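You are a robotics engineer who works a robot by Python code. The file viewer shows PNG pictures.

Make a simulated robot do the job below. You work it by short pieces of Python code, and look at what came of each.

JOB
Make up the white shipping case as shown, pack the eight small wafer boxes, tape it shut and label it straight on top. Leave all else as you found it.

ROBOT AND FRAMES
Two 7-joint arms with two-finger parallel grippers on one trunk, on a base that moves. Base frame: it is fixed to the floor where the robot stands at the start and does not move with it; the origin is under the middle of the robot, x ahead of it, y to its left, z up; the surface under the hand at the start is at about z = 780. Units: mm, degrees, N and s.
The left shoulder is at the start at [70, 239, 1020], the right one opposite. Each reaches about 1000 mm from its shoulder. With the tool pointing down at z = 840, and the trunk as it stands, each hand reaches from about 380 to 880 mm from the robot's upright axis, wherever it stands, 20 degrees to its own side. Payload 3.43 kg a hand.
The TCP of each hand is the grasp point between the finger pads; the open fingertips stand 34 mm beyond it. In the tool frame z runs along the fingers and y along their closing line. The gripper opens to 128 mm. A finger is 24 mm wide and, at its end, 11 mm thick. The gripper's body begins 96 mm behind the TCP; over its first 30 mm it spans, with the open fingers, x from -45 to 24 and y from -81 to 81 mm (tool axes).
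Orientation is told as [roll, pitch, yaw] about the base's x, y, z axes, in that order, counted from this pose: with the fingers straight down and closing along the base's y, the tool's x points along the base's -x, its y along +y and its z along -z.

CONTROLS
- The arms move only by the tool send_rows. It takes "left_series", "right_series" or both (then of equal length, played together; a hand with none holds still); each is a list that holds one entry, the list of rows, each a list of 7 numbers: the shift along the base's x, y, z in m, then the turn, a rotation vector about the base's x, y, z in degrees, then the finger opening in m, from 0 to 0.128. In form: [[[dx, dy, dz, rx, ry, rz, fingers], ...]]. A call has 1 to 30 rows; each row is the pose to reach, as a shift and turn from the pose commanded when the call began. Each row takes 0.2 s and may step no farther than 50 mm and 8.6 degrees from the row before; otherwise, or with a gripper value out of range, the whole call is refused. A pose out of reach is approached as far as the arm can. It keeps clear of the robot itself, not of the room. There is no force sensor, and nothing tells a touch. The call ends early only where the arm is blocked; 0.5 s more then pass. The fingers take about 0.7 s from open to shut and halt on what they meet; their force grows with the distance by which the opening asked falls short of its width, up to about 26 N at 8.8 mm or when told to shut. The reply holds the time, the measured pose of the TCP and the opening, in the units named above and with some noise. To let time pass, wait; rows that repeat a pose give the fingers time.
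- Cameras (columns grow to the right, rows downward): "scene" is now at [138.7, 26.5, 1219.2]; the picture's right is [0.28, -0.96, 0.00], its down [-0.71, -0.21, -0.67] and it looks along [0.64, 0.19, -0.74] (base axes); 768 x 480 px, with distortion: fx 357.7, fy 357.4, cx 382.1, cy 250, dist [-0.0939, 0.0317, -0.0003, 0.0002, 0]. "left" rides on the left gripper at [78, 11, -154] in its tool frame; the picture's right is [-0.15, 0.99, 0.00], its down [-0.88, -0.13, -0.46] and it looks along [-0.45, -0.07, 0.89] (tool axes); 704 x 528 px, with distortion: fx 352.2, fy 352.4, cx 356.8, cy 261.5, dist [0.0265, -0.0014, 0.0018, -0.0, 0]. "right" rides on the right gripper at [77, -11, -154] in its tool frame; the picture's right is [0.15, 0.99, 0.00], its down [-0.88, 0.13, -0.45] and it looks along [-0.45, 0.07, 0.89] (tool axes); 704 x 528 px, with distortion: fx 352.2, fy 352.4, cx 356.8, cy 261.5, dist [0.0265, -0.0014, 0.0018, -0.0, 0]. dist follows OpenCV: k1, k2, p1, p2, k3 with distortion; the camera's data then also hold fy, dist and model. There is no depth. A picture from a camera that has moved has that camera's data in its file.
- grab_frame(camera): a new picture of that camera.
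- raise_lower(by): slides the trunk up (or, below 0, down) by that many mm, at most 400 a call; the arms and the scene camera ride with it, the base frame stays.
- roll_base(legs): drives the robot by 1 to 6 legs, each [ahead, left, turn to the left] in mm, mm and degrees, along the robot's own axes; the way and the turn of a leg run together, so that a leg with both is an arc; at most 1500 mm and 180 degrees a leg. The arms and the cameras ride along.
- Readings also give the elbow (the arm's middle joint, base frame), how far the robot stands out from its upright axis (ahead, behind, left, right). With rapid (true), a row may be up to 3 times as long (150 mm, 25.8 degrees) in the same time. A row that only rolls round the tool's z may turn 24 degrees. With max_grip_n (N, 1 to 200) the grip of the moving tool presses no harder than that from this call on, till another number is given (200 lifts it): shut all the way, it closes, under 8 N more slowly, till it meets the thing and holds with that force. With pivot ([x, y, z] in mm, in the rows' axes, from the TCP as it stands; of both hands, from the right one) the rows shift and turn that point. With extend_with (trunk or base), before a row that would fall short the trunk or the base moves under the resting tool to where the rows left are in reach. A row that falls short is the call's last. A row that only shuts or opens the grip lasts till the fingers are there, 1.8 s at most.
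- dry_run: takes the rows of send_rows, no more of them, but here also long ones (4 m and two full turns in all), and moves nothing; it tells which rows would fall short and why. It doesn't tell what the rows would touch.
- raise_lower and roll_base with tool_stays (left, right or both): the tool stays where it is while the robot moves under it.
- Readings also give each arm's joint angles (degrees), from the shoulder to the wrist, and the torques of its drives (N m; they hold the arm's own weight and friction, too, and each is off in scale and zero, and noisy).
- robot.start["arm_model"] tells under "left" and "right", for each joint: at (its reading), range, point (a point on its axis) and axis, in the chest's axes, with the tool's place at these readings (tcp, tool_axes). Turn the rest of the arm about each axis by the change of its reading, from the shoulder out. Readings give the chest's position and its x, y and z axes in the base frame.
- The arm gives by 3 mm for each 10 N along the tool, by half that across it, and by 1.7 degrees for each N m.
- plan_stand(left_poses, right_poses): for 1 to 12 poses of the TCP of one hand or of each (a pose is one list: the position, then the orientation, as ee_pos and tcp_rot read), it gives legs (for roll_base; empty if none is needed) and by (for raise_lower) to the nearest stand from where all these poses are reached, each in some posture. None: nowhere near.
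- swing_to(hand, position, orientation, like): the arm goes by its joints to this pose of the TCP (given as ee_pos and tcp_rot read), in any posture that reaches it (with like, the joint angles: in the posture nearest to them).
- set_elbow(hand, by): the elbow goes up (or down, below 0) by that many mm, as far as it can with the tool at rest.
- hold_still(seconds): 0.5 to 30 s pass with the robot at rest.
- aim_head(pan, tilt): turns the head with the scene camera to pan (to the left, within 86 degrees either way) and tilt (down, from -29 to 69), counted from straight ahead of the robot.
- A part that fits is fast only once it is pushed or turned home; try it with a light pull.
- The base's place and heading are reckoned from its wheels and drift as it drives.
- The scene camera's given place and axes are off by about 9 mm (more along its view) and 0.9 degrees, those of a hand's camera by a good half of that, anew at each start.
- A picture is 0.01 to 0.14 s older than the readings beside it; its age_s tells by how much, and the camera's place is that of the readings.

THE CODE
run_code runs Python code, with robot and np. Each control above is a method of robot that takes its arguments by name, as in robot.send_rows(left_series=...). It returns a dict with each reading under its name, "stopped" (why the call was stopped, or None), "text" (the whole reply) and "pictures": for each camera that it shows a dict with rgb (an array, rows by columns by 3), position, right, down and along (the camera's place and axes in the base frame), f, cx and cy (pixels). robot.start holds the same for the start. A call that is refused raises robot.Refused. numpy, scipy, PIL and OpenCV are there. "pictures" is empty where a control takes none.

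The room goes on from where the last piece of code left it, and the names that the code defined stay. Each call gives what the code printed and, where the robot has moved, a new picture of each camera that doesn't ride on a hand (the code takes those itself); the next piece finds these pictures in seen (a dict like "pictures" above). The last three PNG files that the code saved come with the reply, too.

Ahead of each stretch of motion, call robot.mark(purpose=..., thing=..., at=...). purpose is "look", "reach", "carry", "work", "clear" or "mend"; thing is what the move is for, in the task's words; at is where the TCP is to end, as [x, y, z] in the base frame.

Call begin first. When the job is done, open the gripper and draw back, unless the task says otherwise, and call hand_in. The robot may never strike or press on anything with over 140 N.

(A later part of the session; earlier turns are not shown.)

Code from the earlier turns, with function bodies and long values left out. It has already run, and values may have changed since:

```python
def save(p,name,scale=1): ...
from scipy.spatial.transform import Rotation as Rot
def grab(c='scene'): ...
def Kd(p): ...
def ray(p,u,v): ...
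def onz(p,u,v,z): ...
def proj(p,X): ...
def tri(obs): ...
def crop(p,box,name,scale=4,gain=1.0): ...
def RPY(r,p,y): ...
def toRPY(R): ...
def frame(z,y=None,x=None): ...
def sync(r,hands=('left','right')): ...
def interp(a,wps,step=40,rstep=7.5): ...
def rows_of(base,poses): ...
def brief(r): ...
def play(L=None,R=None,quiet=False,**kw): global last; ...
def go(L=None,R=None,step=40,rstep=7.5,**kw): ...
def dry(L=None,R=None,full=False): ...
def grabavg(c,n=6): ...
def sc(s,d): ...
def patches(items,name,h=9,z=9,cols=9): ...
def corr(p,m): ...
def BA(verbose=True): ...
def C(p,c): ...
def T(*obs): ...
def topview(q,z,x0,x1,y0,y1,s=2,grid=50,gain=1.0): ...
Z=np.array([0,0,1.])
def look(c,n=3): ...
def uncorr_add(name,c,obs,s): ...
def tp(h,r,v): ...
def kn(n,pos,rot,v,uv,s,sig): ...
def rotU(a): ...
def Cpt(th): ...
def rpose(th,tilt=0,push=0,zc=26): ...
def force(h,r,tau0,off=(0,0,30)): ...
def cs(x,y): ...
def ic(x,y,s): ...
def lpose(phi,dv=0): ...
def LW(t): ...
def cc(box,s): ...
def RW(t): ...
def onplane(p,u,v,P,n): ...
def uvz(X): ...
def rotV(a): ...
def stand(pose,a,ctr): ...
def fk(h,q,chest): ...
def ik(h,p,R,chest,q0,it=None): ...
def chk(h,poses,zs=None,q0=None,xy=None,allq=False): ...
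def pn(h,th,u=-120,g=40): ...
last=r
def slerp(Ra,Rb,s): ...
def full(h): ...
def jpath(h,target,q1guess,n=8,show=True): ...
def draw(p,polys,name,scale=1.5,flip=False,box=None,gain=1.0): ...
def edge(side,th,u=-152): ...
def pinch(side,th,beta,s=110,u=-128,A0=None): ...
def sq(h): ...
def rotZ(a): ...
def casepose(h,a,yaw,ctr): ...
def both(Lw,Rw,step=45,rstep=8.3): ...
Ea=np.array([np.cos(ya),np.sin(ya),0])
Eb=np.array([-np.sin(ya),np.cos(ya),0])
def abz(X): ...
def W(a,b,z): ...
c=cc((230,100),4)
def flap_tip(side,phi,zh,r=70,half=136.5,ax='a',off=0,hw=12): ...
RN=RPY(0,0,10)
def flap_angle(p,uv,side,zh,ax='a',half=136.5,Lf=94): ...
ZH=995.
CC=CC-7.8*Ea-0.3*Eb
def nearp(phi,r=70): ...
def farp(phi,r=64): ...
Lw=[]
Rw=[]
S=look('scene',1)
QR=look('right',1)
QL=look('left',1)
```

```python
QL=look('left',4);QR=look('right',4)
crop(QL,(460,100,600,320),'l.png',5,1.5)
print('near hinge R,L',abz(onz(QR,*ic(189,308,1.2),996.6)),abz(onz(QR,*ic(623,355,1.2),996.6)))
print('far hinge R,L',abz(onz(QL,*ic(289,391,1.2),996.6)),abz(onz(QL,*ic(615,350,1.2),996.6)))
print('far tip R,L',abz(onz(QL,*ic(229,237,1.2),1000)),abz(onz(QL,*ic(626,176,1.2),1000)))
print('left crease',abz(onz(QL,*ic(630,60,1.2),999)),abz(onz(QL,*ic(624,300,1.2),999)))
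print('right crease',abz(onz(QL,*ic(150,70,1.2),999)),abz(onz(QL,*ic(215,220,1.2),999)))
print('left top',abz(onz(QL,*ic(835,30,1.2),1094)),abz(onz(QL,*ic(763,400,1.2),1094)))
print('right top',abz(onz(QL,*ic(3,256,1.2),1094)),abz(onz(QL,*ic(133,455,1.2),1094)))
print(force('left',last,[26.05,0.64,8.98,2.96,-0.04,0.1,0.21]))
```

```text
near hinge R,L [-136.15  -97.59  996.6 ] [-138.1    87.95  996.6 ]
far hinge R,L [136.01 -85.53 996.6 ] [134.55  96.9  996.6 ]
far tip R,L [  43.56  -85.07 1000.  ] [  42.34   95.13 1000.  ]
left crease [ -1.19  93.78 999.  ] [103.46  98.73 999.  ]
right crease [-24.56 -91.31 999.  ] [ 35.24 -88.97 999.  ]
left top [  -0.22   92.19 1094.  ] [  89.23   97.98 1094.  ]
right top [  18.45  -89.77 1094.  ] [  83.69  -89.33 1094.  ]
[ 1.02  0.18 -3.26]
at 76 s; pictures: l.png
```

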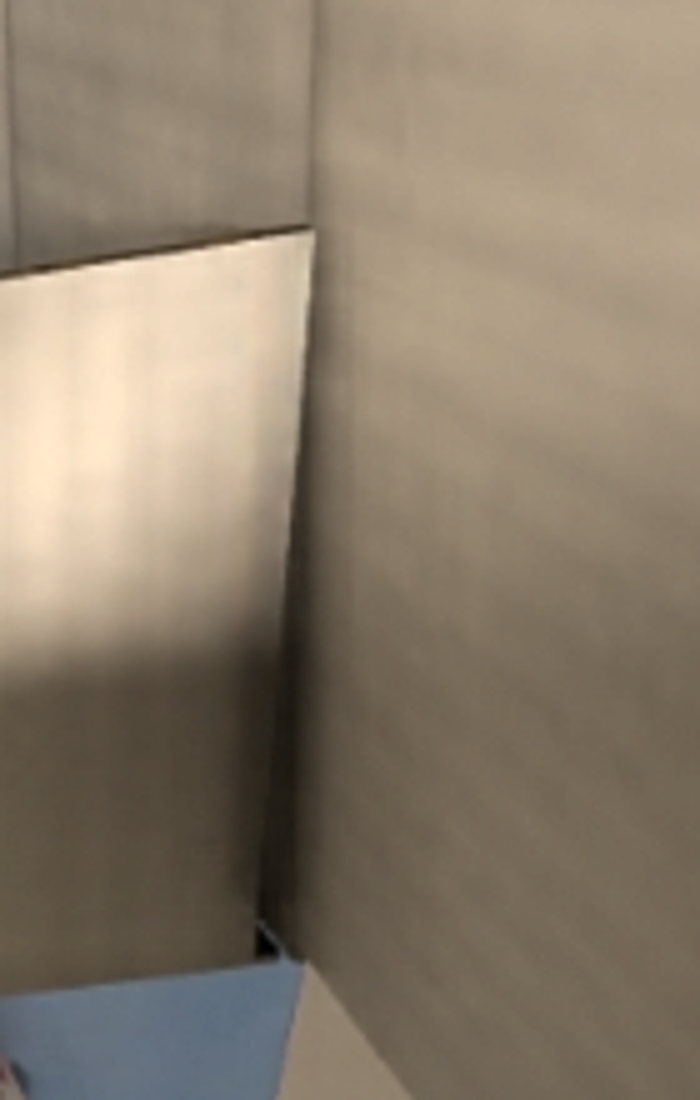

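```python
def nearp(phi,r=70): return (flap_tip(-1,phi,ZH,r=r,half=136.3,off=-4)+34*Z,RN,0)
def farp(phi,r=64): return (flap_tip(1,phi,ZH,r=r,half=135.3,off=4.5)+34*Z,RN,0)
robot.mark(purpose='reach',thing='near short bottom flap',at=list(nearp(90,50)[0]))
go(R=[(W(-155,-5,1036),None,0),(W(-135,-4,1056),None,0),(W(-95,-4,1054),None,0),nearp(88,50)],quiet=True)
robot.mark(purpose='work',thing='short bottom flaps: over-fold to set their creases',at=list(nearp(166)[0]))
seq=((100,56),(112,60),(124,64),(136,68),(147,70),(157,72))
go(L=[farp(*x) for x in seq],R=[nearp(*x) for x in seq])
print(force('left',last,[26.05,0.64,8.98,2.96,-0.04,0.1,0.21]),force('right',last,[22,-2,10.6,4.8,0.06,-0.44,0.71]))
S=look('scene',1);draw(S,[],'s.png',4,box=(230,100,530,360))
QR=look('right',1);draw(QR,[],'r.png',1.2,gain=1.4)
QL=look('left',1);draw(QL,[],'l.png',1.2,gain=1.4)
```

```text
t=79.2 stopped=None
 left: [672.0, 116.9, 964.0] [0.0, 0.0, 9.8] g=0.3 q=[61.7, 20.7, -76.2, 74.8, 63.5, -85.8, 61.6] el=[433.0, 361.9, 1243.1]
   tau=[26.49, 2.04, 8.44, 3.11, -0.6, 0.38, 0.29]  err=[-1.9 -2.2  0.7]
 right: [491.5, 79.9, 966.1] [0.2, -0.2, 10.0] g=0.1 q=[63.9, 6.7, -93.3, 95.0, 63.1, -86.1, 80.1] el=[453.2, -257.0, 1239.4]
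   tau=[20.09, -3.54, 9.55, 5.79, 0.67, -0.41, 0.83]  err=[1.7 1.9 2.8]
 left joints allow a turn about the tool's z of: [230.0, -140.0] | right joints allow a turn about the tool's z of: [120.0, -260.0] chest [6.2, 0.8, 1429.7]
[ 2.21  0.47 -1.48] [-2.46  0.24 -1.26]
at 79 s; pictures: scene, s.png, r.png, l.png
```

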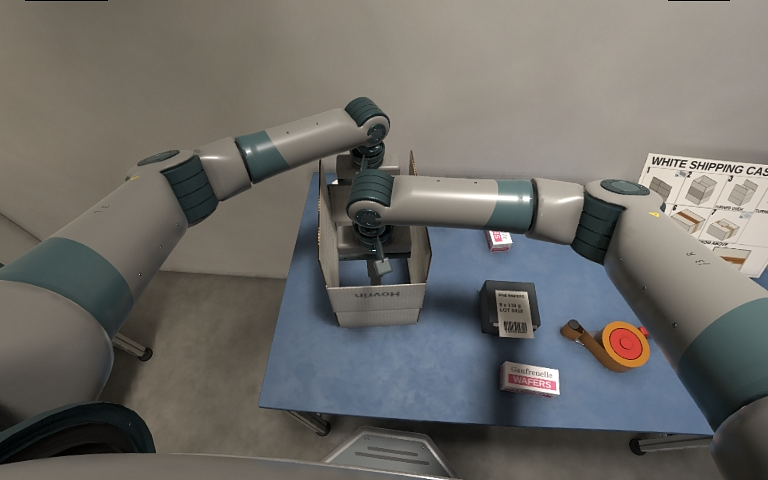

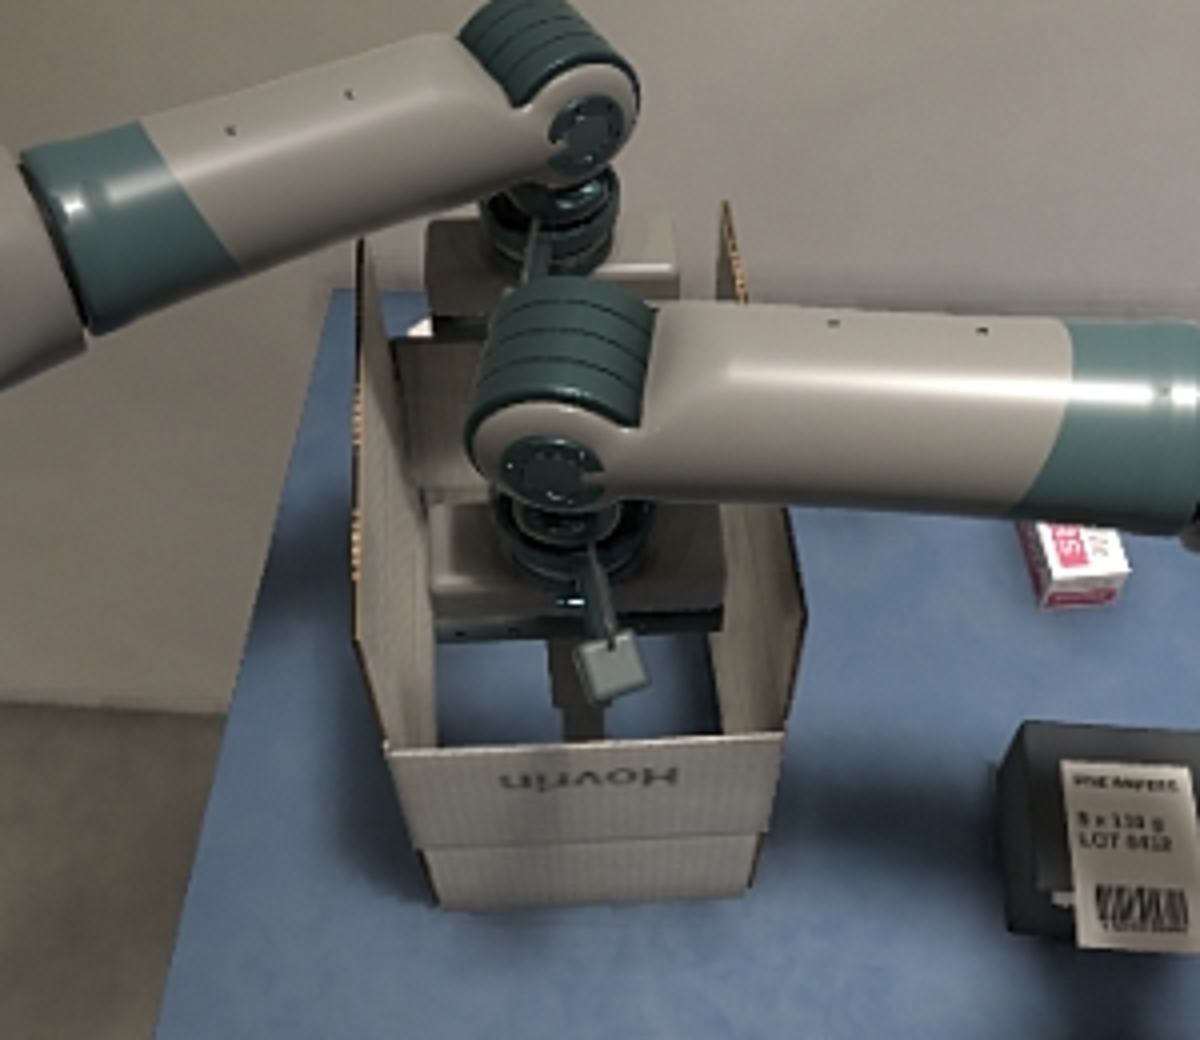

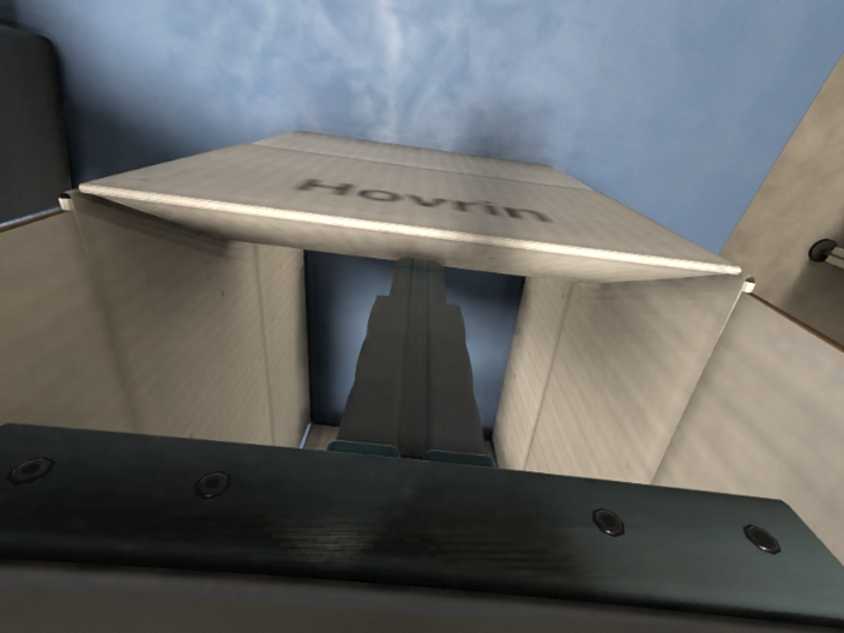

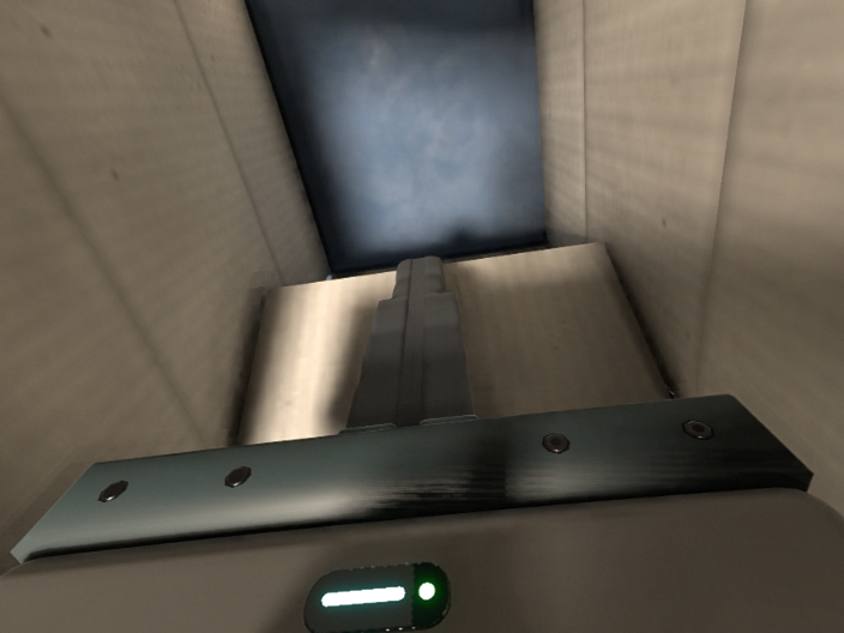

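```python
seq=((163,72),(169,72))
go(L=[farp(*x) for x in seq],R=[nearp(*x) for x in seq])
robot.mark(purpose='clear',thing='short bottom flaps',at=list(nearp(60,50)[0]))
seq=((157,72),(143,68),(128,62),(112,56),(96,50),(75,48),(55,52))
go(L=[farp(*x) for x in seq],R=[nearp(*x) for x in seq])
S=look('scene',2);draw(S,[],'s.png',4,box=(230,100,530,360))
QR=look('right',2);draw(QR,[],'r.png',1.2,gain=1.4)
QL=look('left',2);draw(QL,[],'l.png',1.2,gain=1.4)
```

```text
t=80.1 stopped=None
 left: [686.8, 119.0, 958.6] [0.0, 0.0, 9.8] g=0.3 q=[62.7, 19.5, -77.3, 70.4, 64.6, -84.1, 59.2] el=[442.4, 349.5, 1245.4]
   tau=[28.13, 0.96, 8.8, 2.29, -0.6, 0.45, 0.17]  err=[-1.1 -2.5 -0. ]
 right: [477.3, 76.0, 960.2] [0.2, -0.2, 10.0] g=0.1 q=[63.1, 7.2, -93.8, 97.1, 62.0, -86.3, 81.8] el=[451.5, -262.2, 1233.7]
   tau=[20.65, -2.94, 10.25, 6.07, 0.82, -0.53, 0.71]  err=[1.6 0.5 1.6]
 left joints allow a turn about the tool's z of: [230.0, -140.0] | right joints allow a turn about the tool's z of: [120.0, -260.0] chest [6.3, 1.0, 1429.7]
t=82.1 stopped=None
 left: [678.6, 118.5, 1066.0] [0.1, -0.2, 9.8] g=0.3 q=[68.5, 22.6, -73.2, 81.1, 68.6, -94.4, 64.6] el=[452.5, 376.4, 1290.0]
   tau=[27.72, 0.47, 9.29, 2.76, 0.05, -0.08, 0.26]  err=[-0.5 -1.5  1.2]
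 right: [485.6, 77.7, 1065.4] [0.2, -0.1, 10.0] g=0.1 q=[70.7, 7.3, -87.6, 103.1, 70.9, -93.9, 84.8] el=[474.5, -263.3, 1291.8]
   tau=[23.45, -2.67, 11.29, 3.9, 0.22, -0.53, 0.68]  err=[1.  0.7 0.6]
 left joints allow a turn about the tool's z of: [240.0, -120.0] | right joints allow a turn about the tool's z of: [100.0, -260.0] chest [7.1, 1.2, 1430.8]
at 82 s; pictures: scene, s.png, r.png, l.png
```

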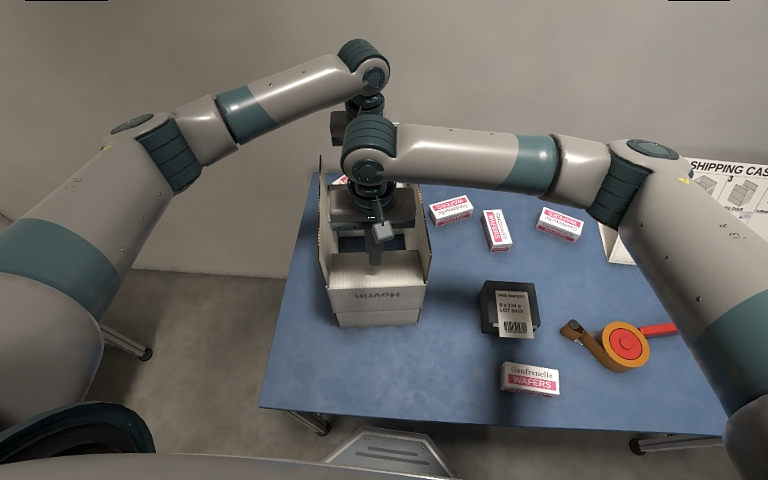

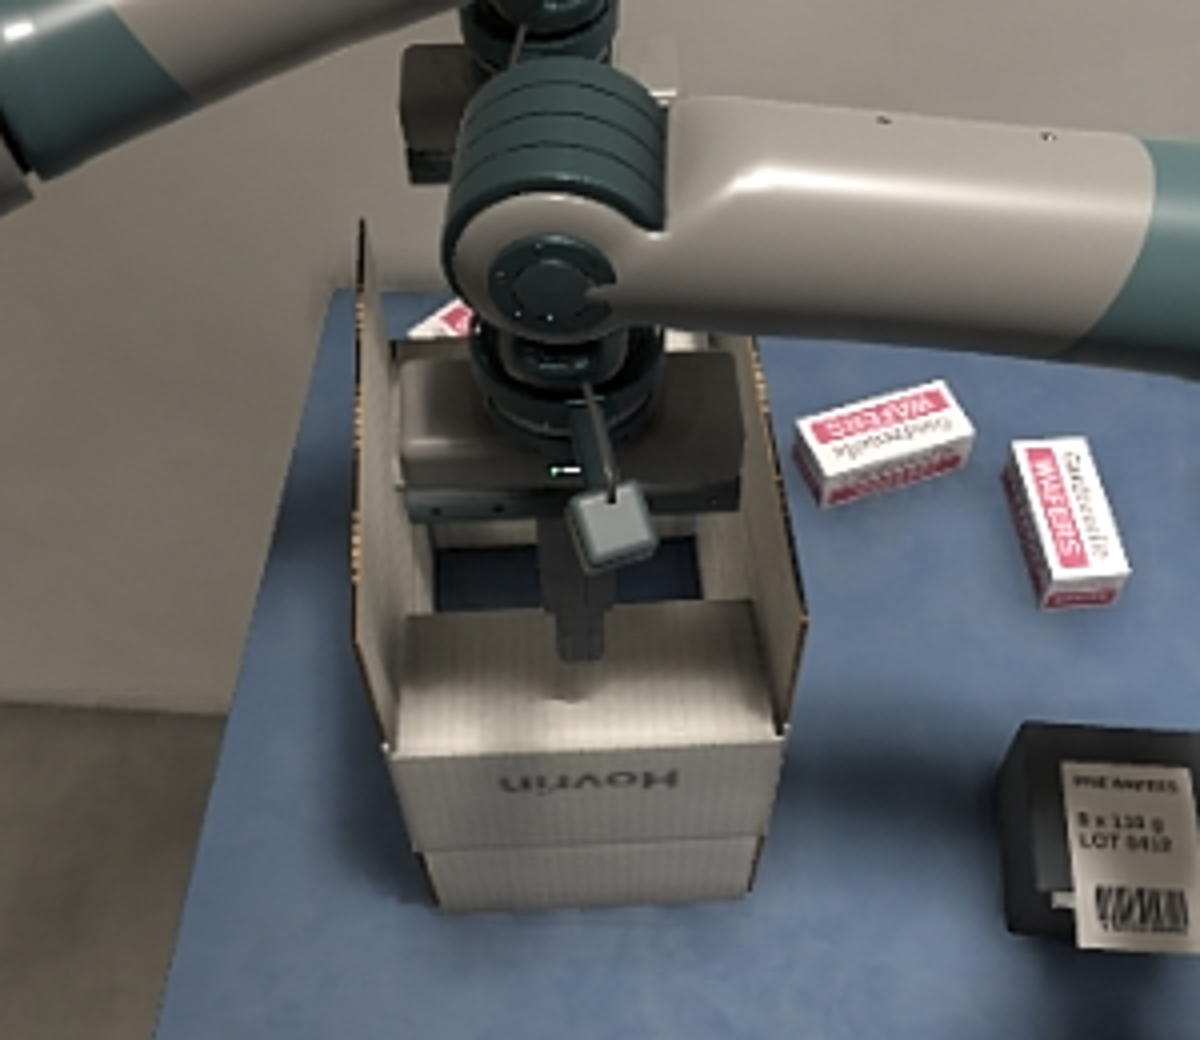

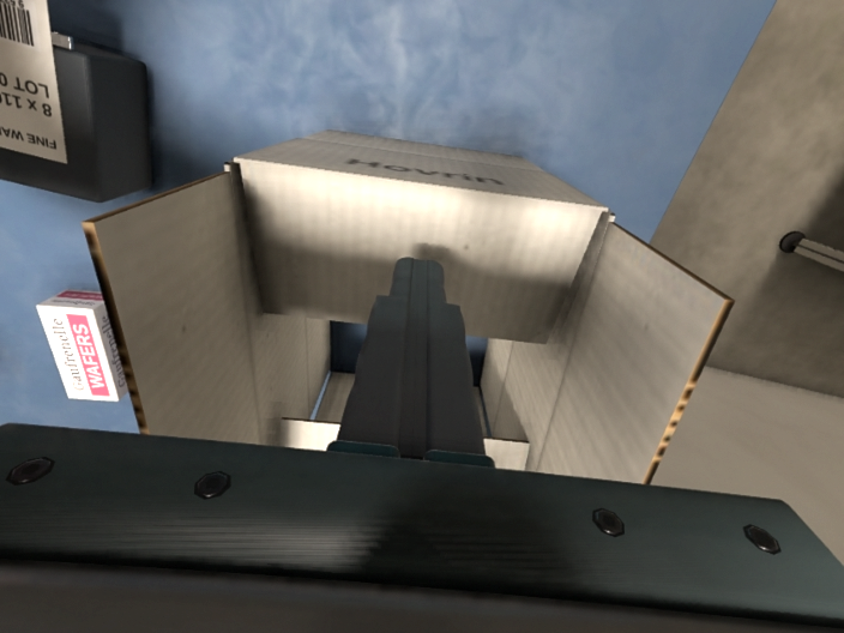

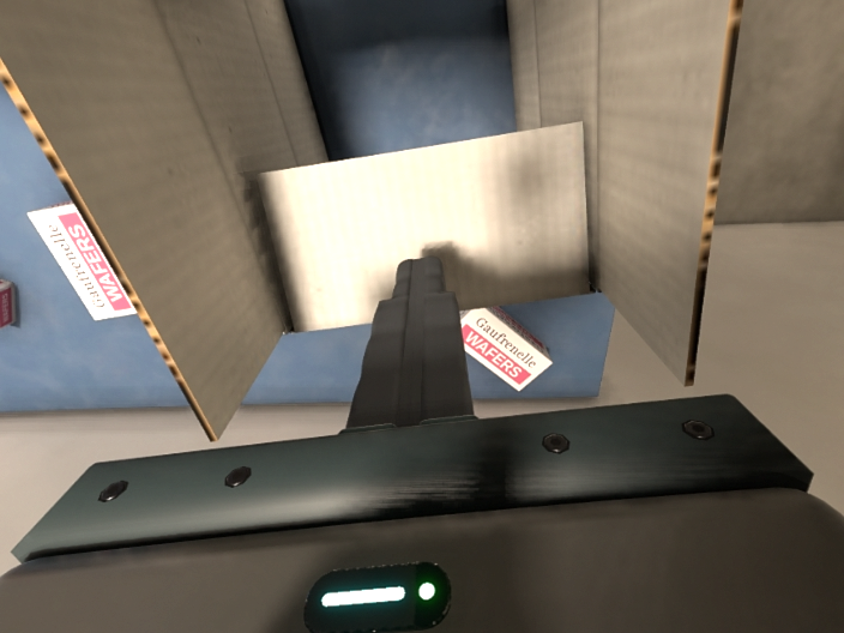

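```python
nR,nL=onz(QR,*ic(233,158,1.2),996.6),onz(QR,*ic(608,209,1.2),996.6)
fR,fL=onz(QL,*ic(293,333,1.2),996.6),onz(QL,*ic(590,292,1.2),996.6)
print([abz(x) for x in (nR,nL,fR,fL)])
print('long tops',[abz(onz(QR,*ic(*p,1.2),1094)) for p in ((88,222),(729,300))],[abz(onz(QL,*ic(*p,1.2),1094)) for p in ((215,440),(689,384))])
print(abz(tri([(S,*c(362,217)),(QL,*ic(689,384,1.2))])[0]),abz(tri([(S,*c(355,638)),(QR,*ic(729,300,1.2))])[0]),abz(tri([(S,*c(806,618)),(QR,*ic(88,222,1.2))])[0]))
print(abz(tri([(S,*c(386,746)),(QR,*ic(613,215,1.2))])[0]),abz(tri([(S,*c(786,726)),(QR,*ic(226,166,1.2))])[0]))
def setframe(n,f):
    global CC,Ea,Eb,YA
    CC=(n+f)/2;CC[2]=0;d=f-n;YA=np.degrees(np.arctan2(d[1],d[0]));ya=np.radians(YA)
    Ea=np.array([np.cos(ya),np.sin(ya),0]);Eb=np.array([-np.sin(ya),np.cos(ya),0]);print('frame',CC,YA,np.linalg.norm(d[:2]))
setframe((nR+nL)/2,(fR+fL)/2)
def rotA(a): return Rot.from_rotvec(Ea*np.radians(a))
def HL(tilt=2): return rotA(tilt)*frame(-Eb,x=Z)
print(HL(5).apply([0,0,1]))
def ltip(a,b,z,tilt=2,g=70):
    R=HL(tilt);return (W(a,b,z)-R.apply([-12,0,34]),R,g)
RN=RPY(0,0,YA)
pL=ltip(15,112,1074)
Lw=[(W(98,8,1150),RN,0),(W(70,70,1152),slerp(RN,pL[1],.3),20),(W(35,135,1130),slerp(RN,pL[1],.65),50),pL]
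Rw=[(W(-98,-5,1148),RN,0),(W(-60,-70,1152),RN,0),(W(-5,-122,1145),RN,0),(W(15,-122,1108),RN,0)]
_=dry(L=Lw+[ltip(15,20,1001),ltip(15,-20,1001)],R=Rw+[(W(15,-25,1035),RN,0)]*2)
```

```text
[array([-136.23,  -97.73,  996.6 ]), array([-136.85,   88.76,  996.6 ]), array([134.27, -85.18, 996.6 ]), array([132.5 ,  95.69, 996.6 ])]
long tops [array([-130.93,  -98.74, 1094.  ]), array([-131.91,   90.1 , 1094.  ])] [array([ 127.33,  -86.77, 1094.  ]), array([ 126.08,   99.19, 1094.  ])]
[ 133.58  104.66 1089.08] [-129.56   93.97 1090.37] [-130.35  -99.37 1093.6 ]
[-133.34   93.44  996.44] [-133.03  -99.31 1001.08]
frame [580.75  98.46   0.  ] 12.066523875672306 270.1069839238942
[ 0.21 -0.97 -0.09]
every row is in reach
at 82 s; pictures: scene
```

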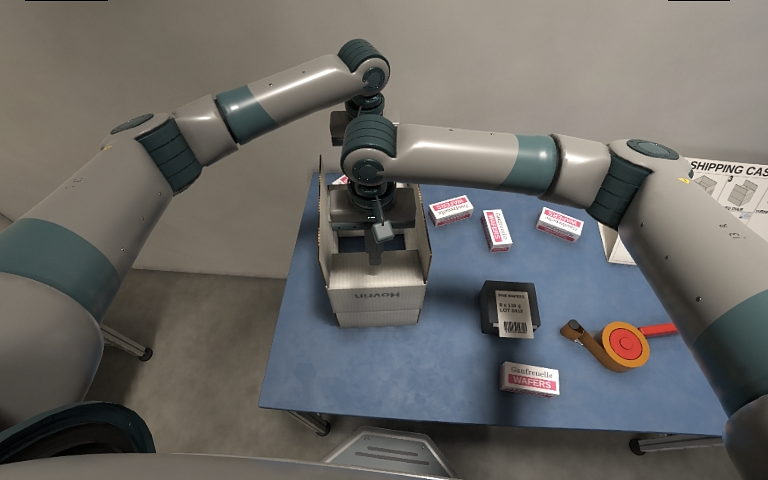

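```python
Lw[2]=(W(35,145,1145),Lw[2][1],50);Lw[1]=(W(70,70,1160),Lw[1][1],20)
robot.mark(purpose='reach',thing='long bottom flaps',at=list(pL[0]))
go(L=Lw,R=Rw,step=45,rstep=8.3)
S=look('scene',2);QR=look('right',2);QL=look('left',2)
def boxw(z0,z1,ha=136,hb=95): return [[W(-ha,-hb,z),W(ha,-hb,z),W(ha,hb,z),W(-ha,hb,z),W(-ha,-hb,z)] for z in (z0,z1)]
draw(S,boxw(999,1094),'s.png',4,box=(230,100,530,360));draw(QR,boxw(999,1094),'r.png',1.2,gain=1.4);draw(QL,boxw(999,1094),'l.png',1.2,gain=1.4)
```

```text
t=87.3 stopped=None
 left: [563.6, 242.8, 1087.4] [2.2, 88.1, 104.1] g=70.4 q=[17.7, 48.6, -29.9, 88.2, 142.2, -60.0, 83.6] el=[187.6, 550.9, 1157.9]
   tau=[14.06, 14.97, 8.08, 5.56, 0.99, -0.07, 0.23]  err=[-1.4 -1.1  0.2]
 right: [619.6, -15.8, 1109.4] [0.3, -0.1, 12.2] g=0.1 q=[76.2, 16.4, -82.4, 89.6, 76.6, -93.1, 59.7] el=[477.8, -327.3, 1330.1]
   tau=[25.71, 0.19, 11.33, 3.88, 0.08, -0.45, 0.66]  err=[-1.3  1.9  1.4]
 left joints allow a turn about the tool's z of: [270.0, -100.0] | right joints allow a turn about the tool's z of: [120.0, -230.0] chest [5.2, 1.6, 1428.9]
at 87 s; pictures: scene, s.png, r.png, l.png
```

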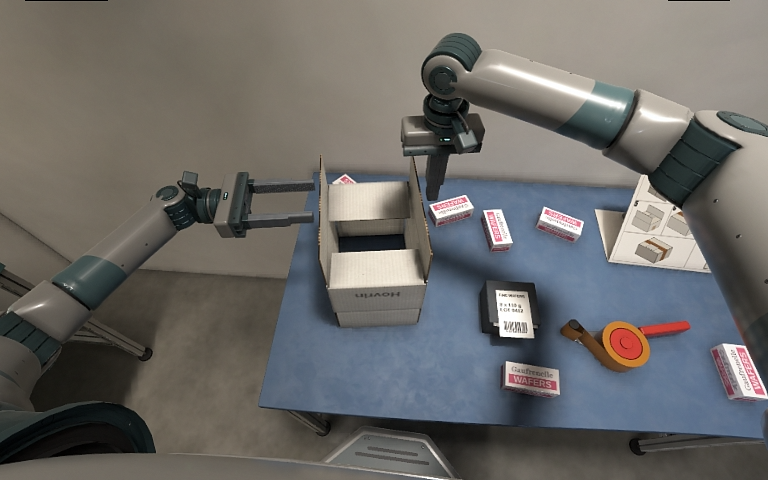

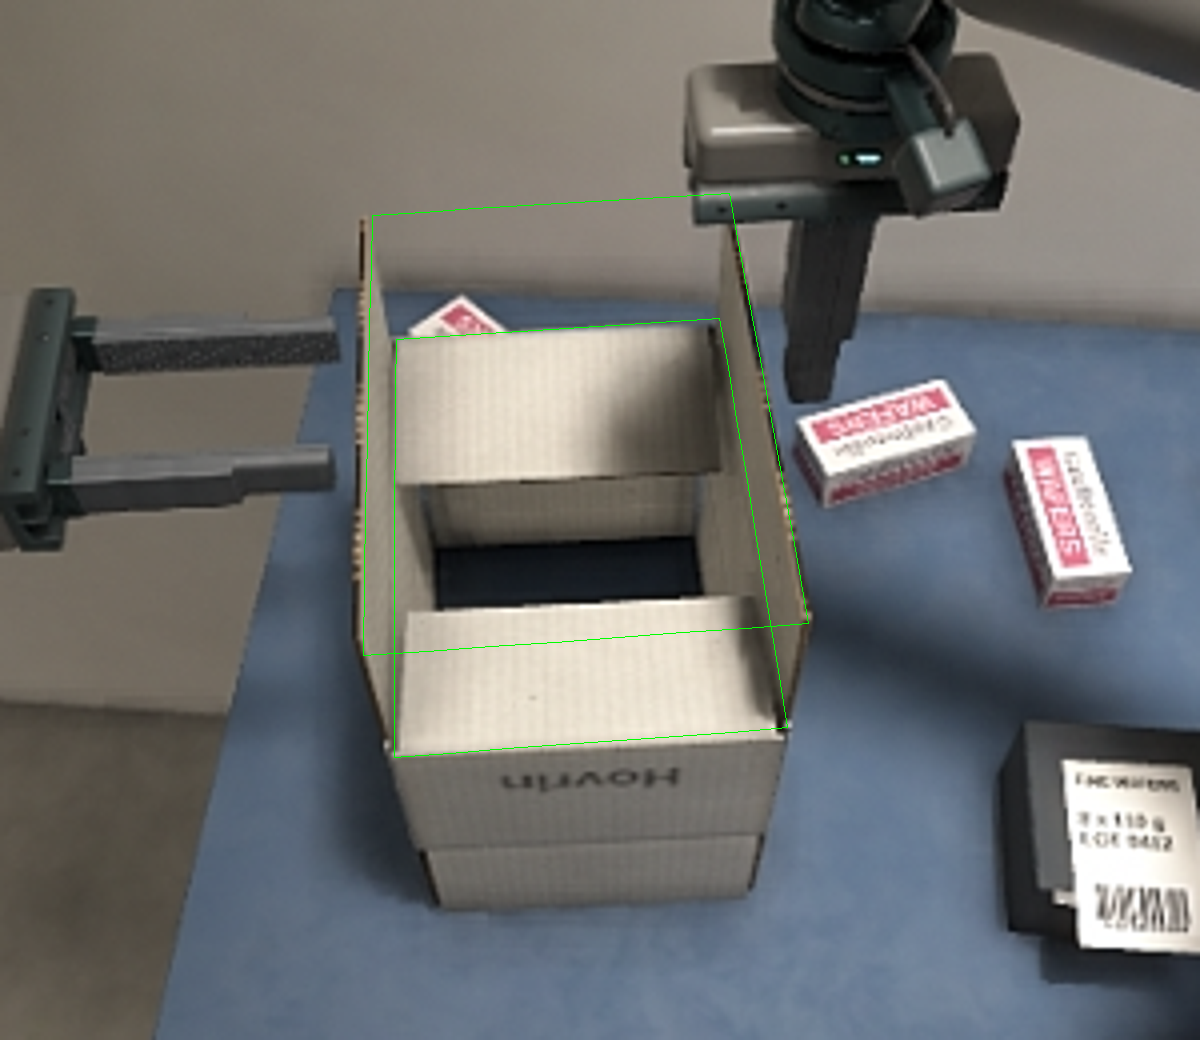

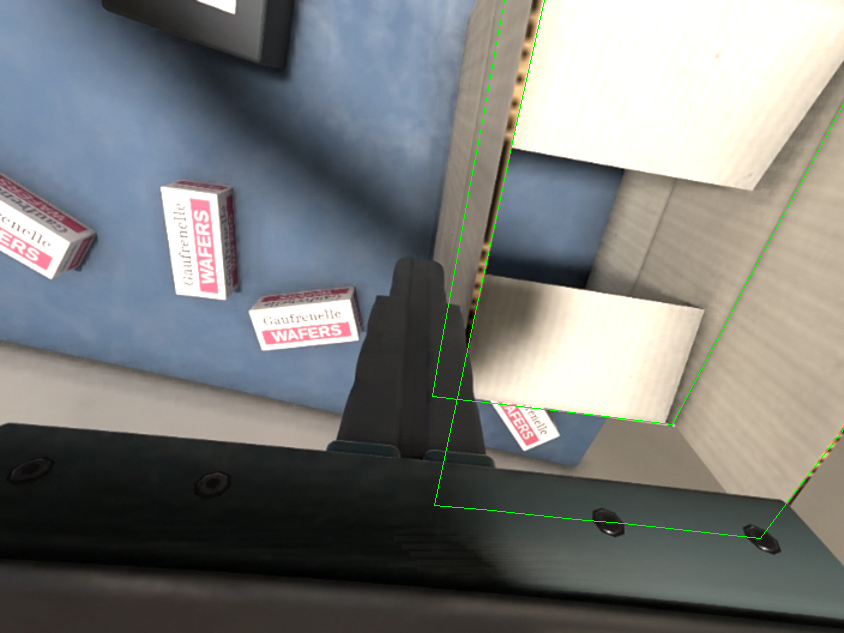

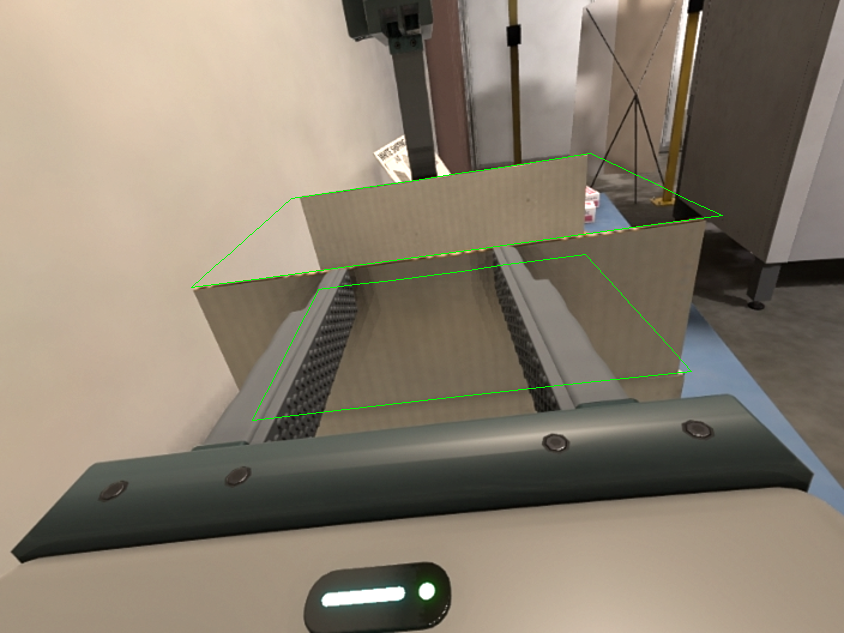

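```python
ZL=999.
def lfold(phi,r=74,a=15,zl=None,half=95.5):
    zl=zl or ZL;f=np.radians(phi)
    return ltip(a,half-r*np.sin(f)+1.6*np.cos(f),zl+r*np.cos(f)+1.6*np.sin(f))
def rfold(phi,r=74,a=15,zl=None,half=95):
    zl=zl or ZL;f=np.radians(phi)
    return (W(a,-(half-r*np.sin(f)+1.6*np.cos(f))-11,zl+r*np.cos(f)+1.6*np.sin(f)+34),RN,0)
robot.mark(purpose='work',thing='long bottom flaps: fold them down',at=list(lfold(88)[0]))
ph=(0,10,21,32,43,54,65,75,82,87)
go(L=[lfold(f) for f in ph],R=[rfold(f) for f in ph])
S=look('scene',2);QR=look('right',2);QL=look('left',2)
draw(S,boxw(1001,1001),'s.png',4,box=(230,100,530,360));draw(QR,boxw(1001,1001),'r.png',1.2,gain=1.2);draw(QL,boxw(1001,1001),'l.png',1.5,gain=1.2)
```

```text
t=89.8 stopped=None
 left: [584.4, 154.5, 1022.1] [-1.0, 88.4, 101.1] g=70.4 q=[20.0, 36.9, -34.6, 81.1, 135.8, -57.0, 80.1] el=[216.5, 480.1, 1108.2]
   tau=[13.59, 10.14, 5.48, 4.41, -0.09, 0.0, 0.19]  err=[ 0.5 -1.1  4.5]
 right: [602.0, 71.1, 1041.3] [0.3, -0.2, 12.1] g=0.1 q=[71.5, 5.6, -86.0, 80.8, 71.3, -88.5, 62.6] el=[478.6, -247.6, 1295.7]
   tau=[22.48, -0.94, 8.86, 3.9, 0.33, -0.59, 0.67]  err=[-0.1  1.   2.8]
 left joints allow a turn about the tool's z of: [260.0, -110.0] | right joints allow a turn about the tool's z of: [130.0, -230.0] chest [5.0, 2.5, 1430.8]
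at 90 s; pictures: scene, s.png, r.png, l.png
```

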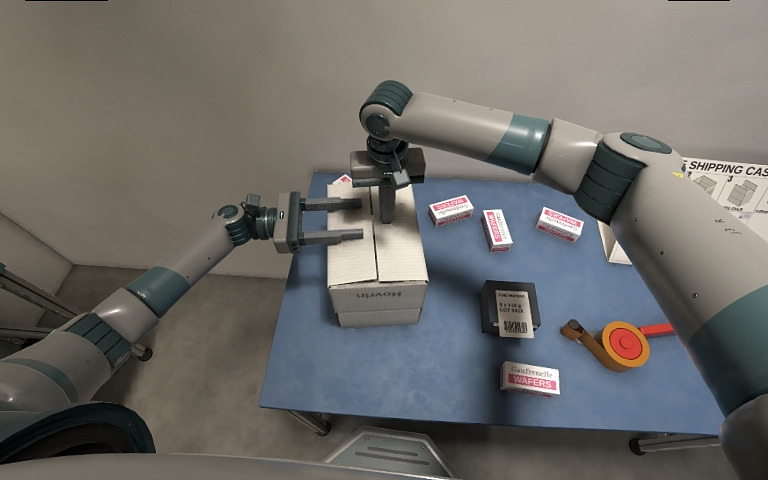

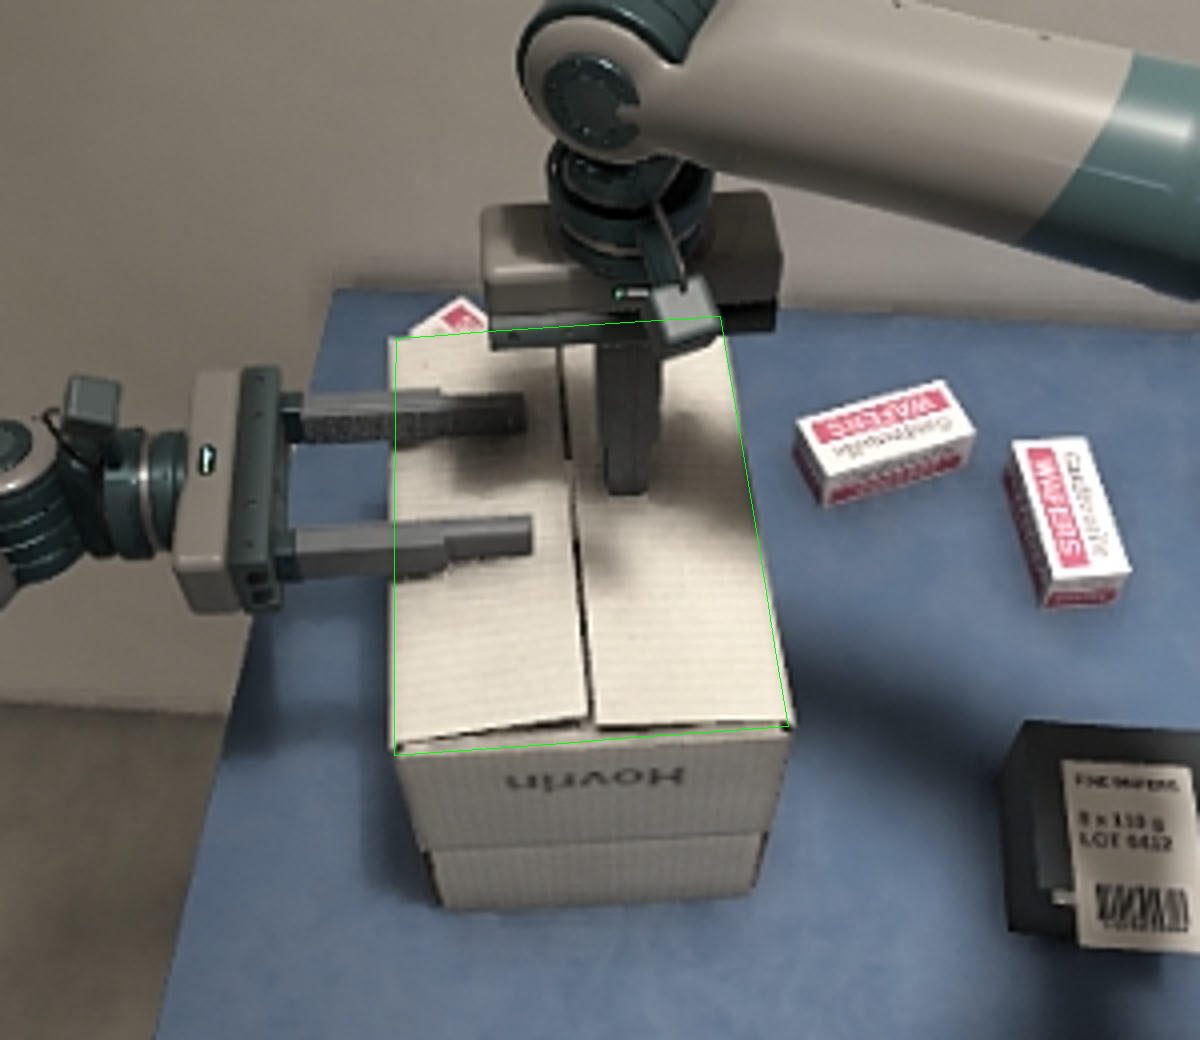

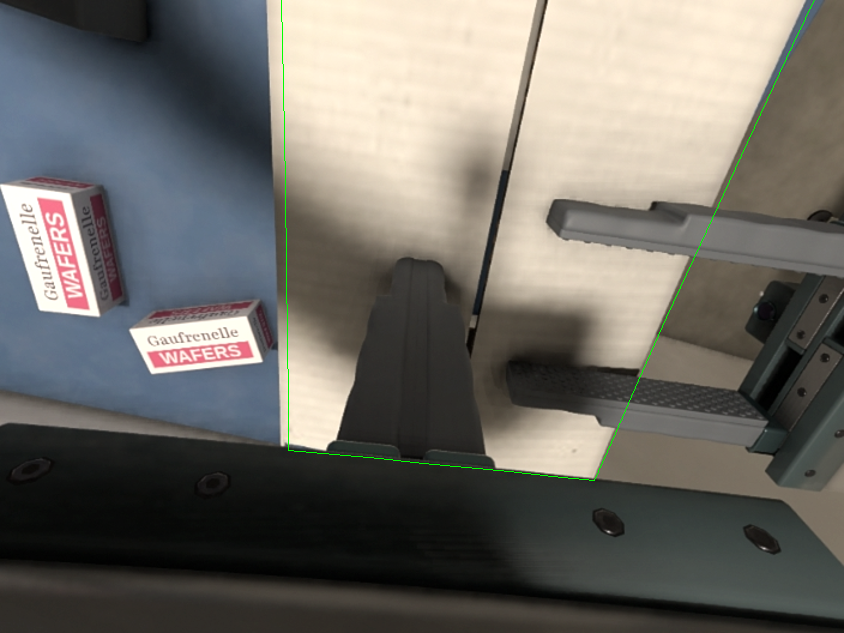

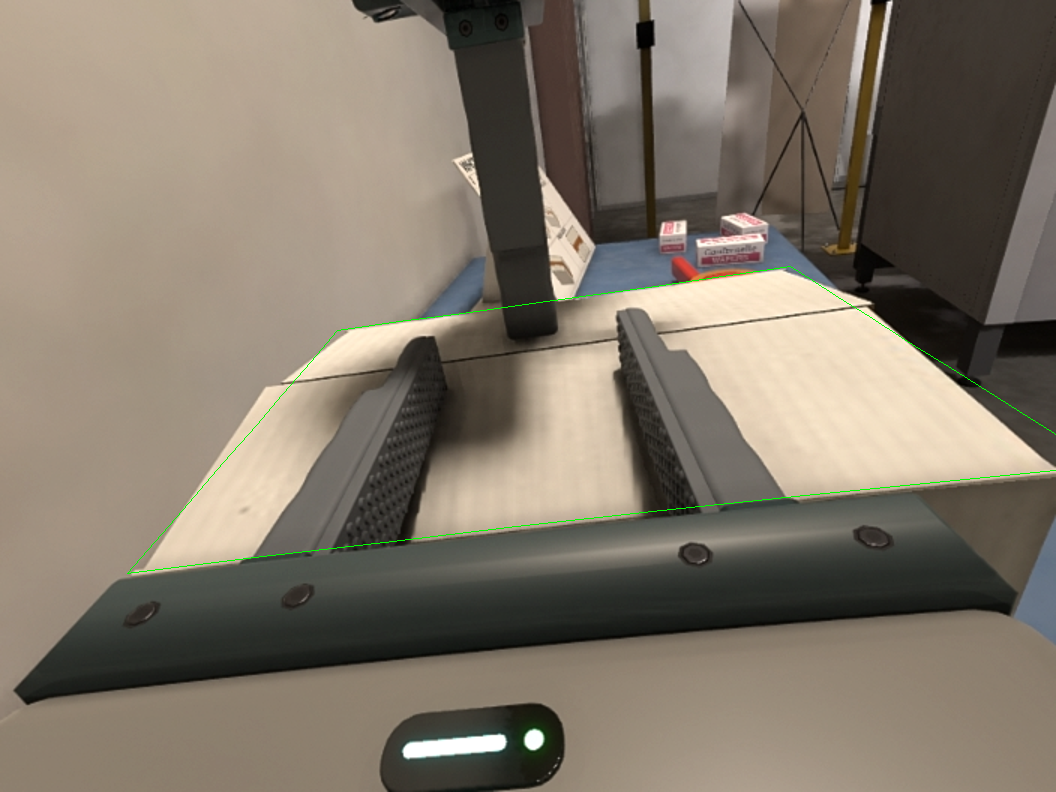

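```python
robot.mark(purpose='work',thing='long bottom flaps: hold them shut',at=list(ltip(15,-22,996)[0]))
go(L=[ltip(15,21,1002,2.5),ltip(15,20,1002,2.5),ltip(15,6,1002,2.5),ltip(15,-8,1002,2.5),ltip(15,-22,1001,2.5),ltip(15,-22,996,2.2,70)+(2,)],R=[(W(15,-32,1033),RN,0),(W(15,-32,1031.5),RN,0)])
S=look('scene',2);QR=look('right',2);QL=look('left',2)
draw(S,boxw(1001,1001),'s.png',4,box=(230,100,530,360));draw(QR,boxw(1001,1001),'r.png',1.2,gain=1.2);draw(QL,boxw(1001,1001),'l.png',1.5,gain=1.2)
```

```text
t=91.6 stopped=None
 left: [592.7, 110.1, 1013.3] [-0.1, 87.9, 101.7] g=70.4 q=[21.6, 33.1, -37.0, 80.4, 132.5, -54.0, 81.4] el=[231.9, 456.0, 1097.2]
   tau=[13.38, 7.72, 5.08, 4.53, -0.01, 0.08, 0.16]  err=[-0.3 -2.8  4. ]
 right: [602.0, 69.9, 1034.4] [0.2, -0.2, 12.1] g=0.1 q=[70.9, 5.5, -86.4, 80.3, 70.7, -88.1, 62.4] el=[476.7, -247.7, 1292.7]
   tau=[24.11, -2.93, 10.12, 5.29, 0.62, -0.35, 0.69]  err=[-0.1 -0.4  2.9]
 left joints allow a turn about the tool's z of: [260.0, -110.0] | right joints allow a turn about the tool's z of: [130.0, -230.0] chest [5.0, 2.3, 1430.8]
at 92 s; pictures: scene, s.png, r.png, l.png
```

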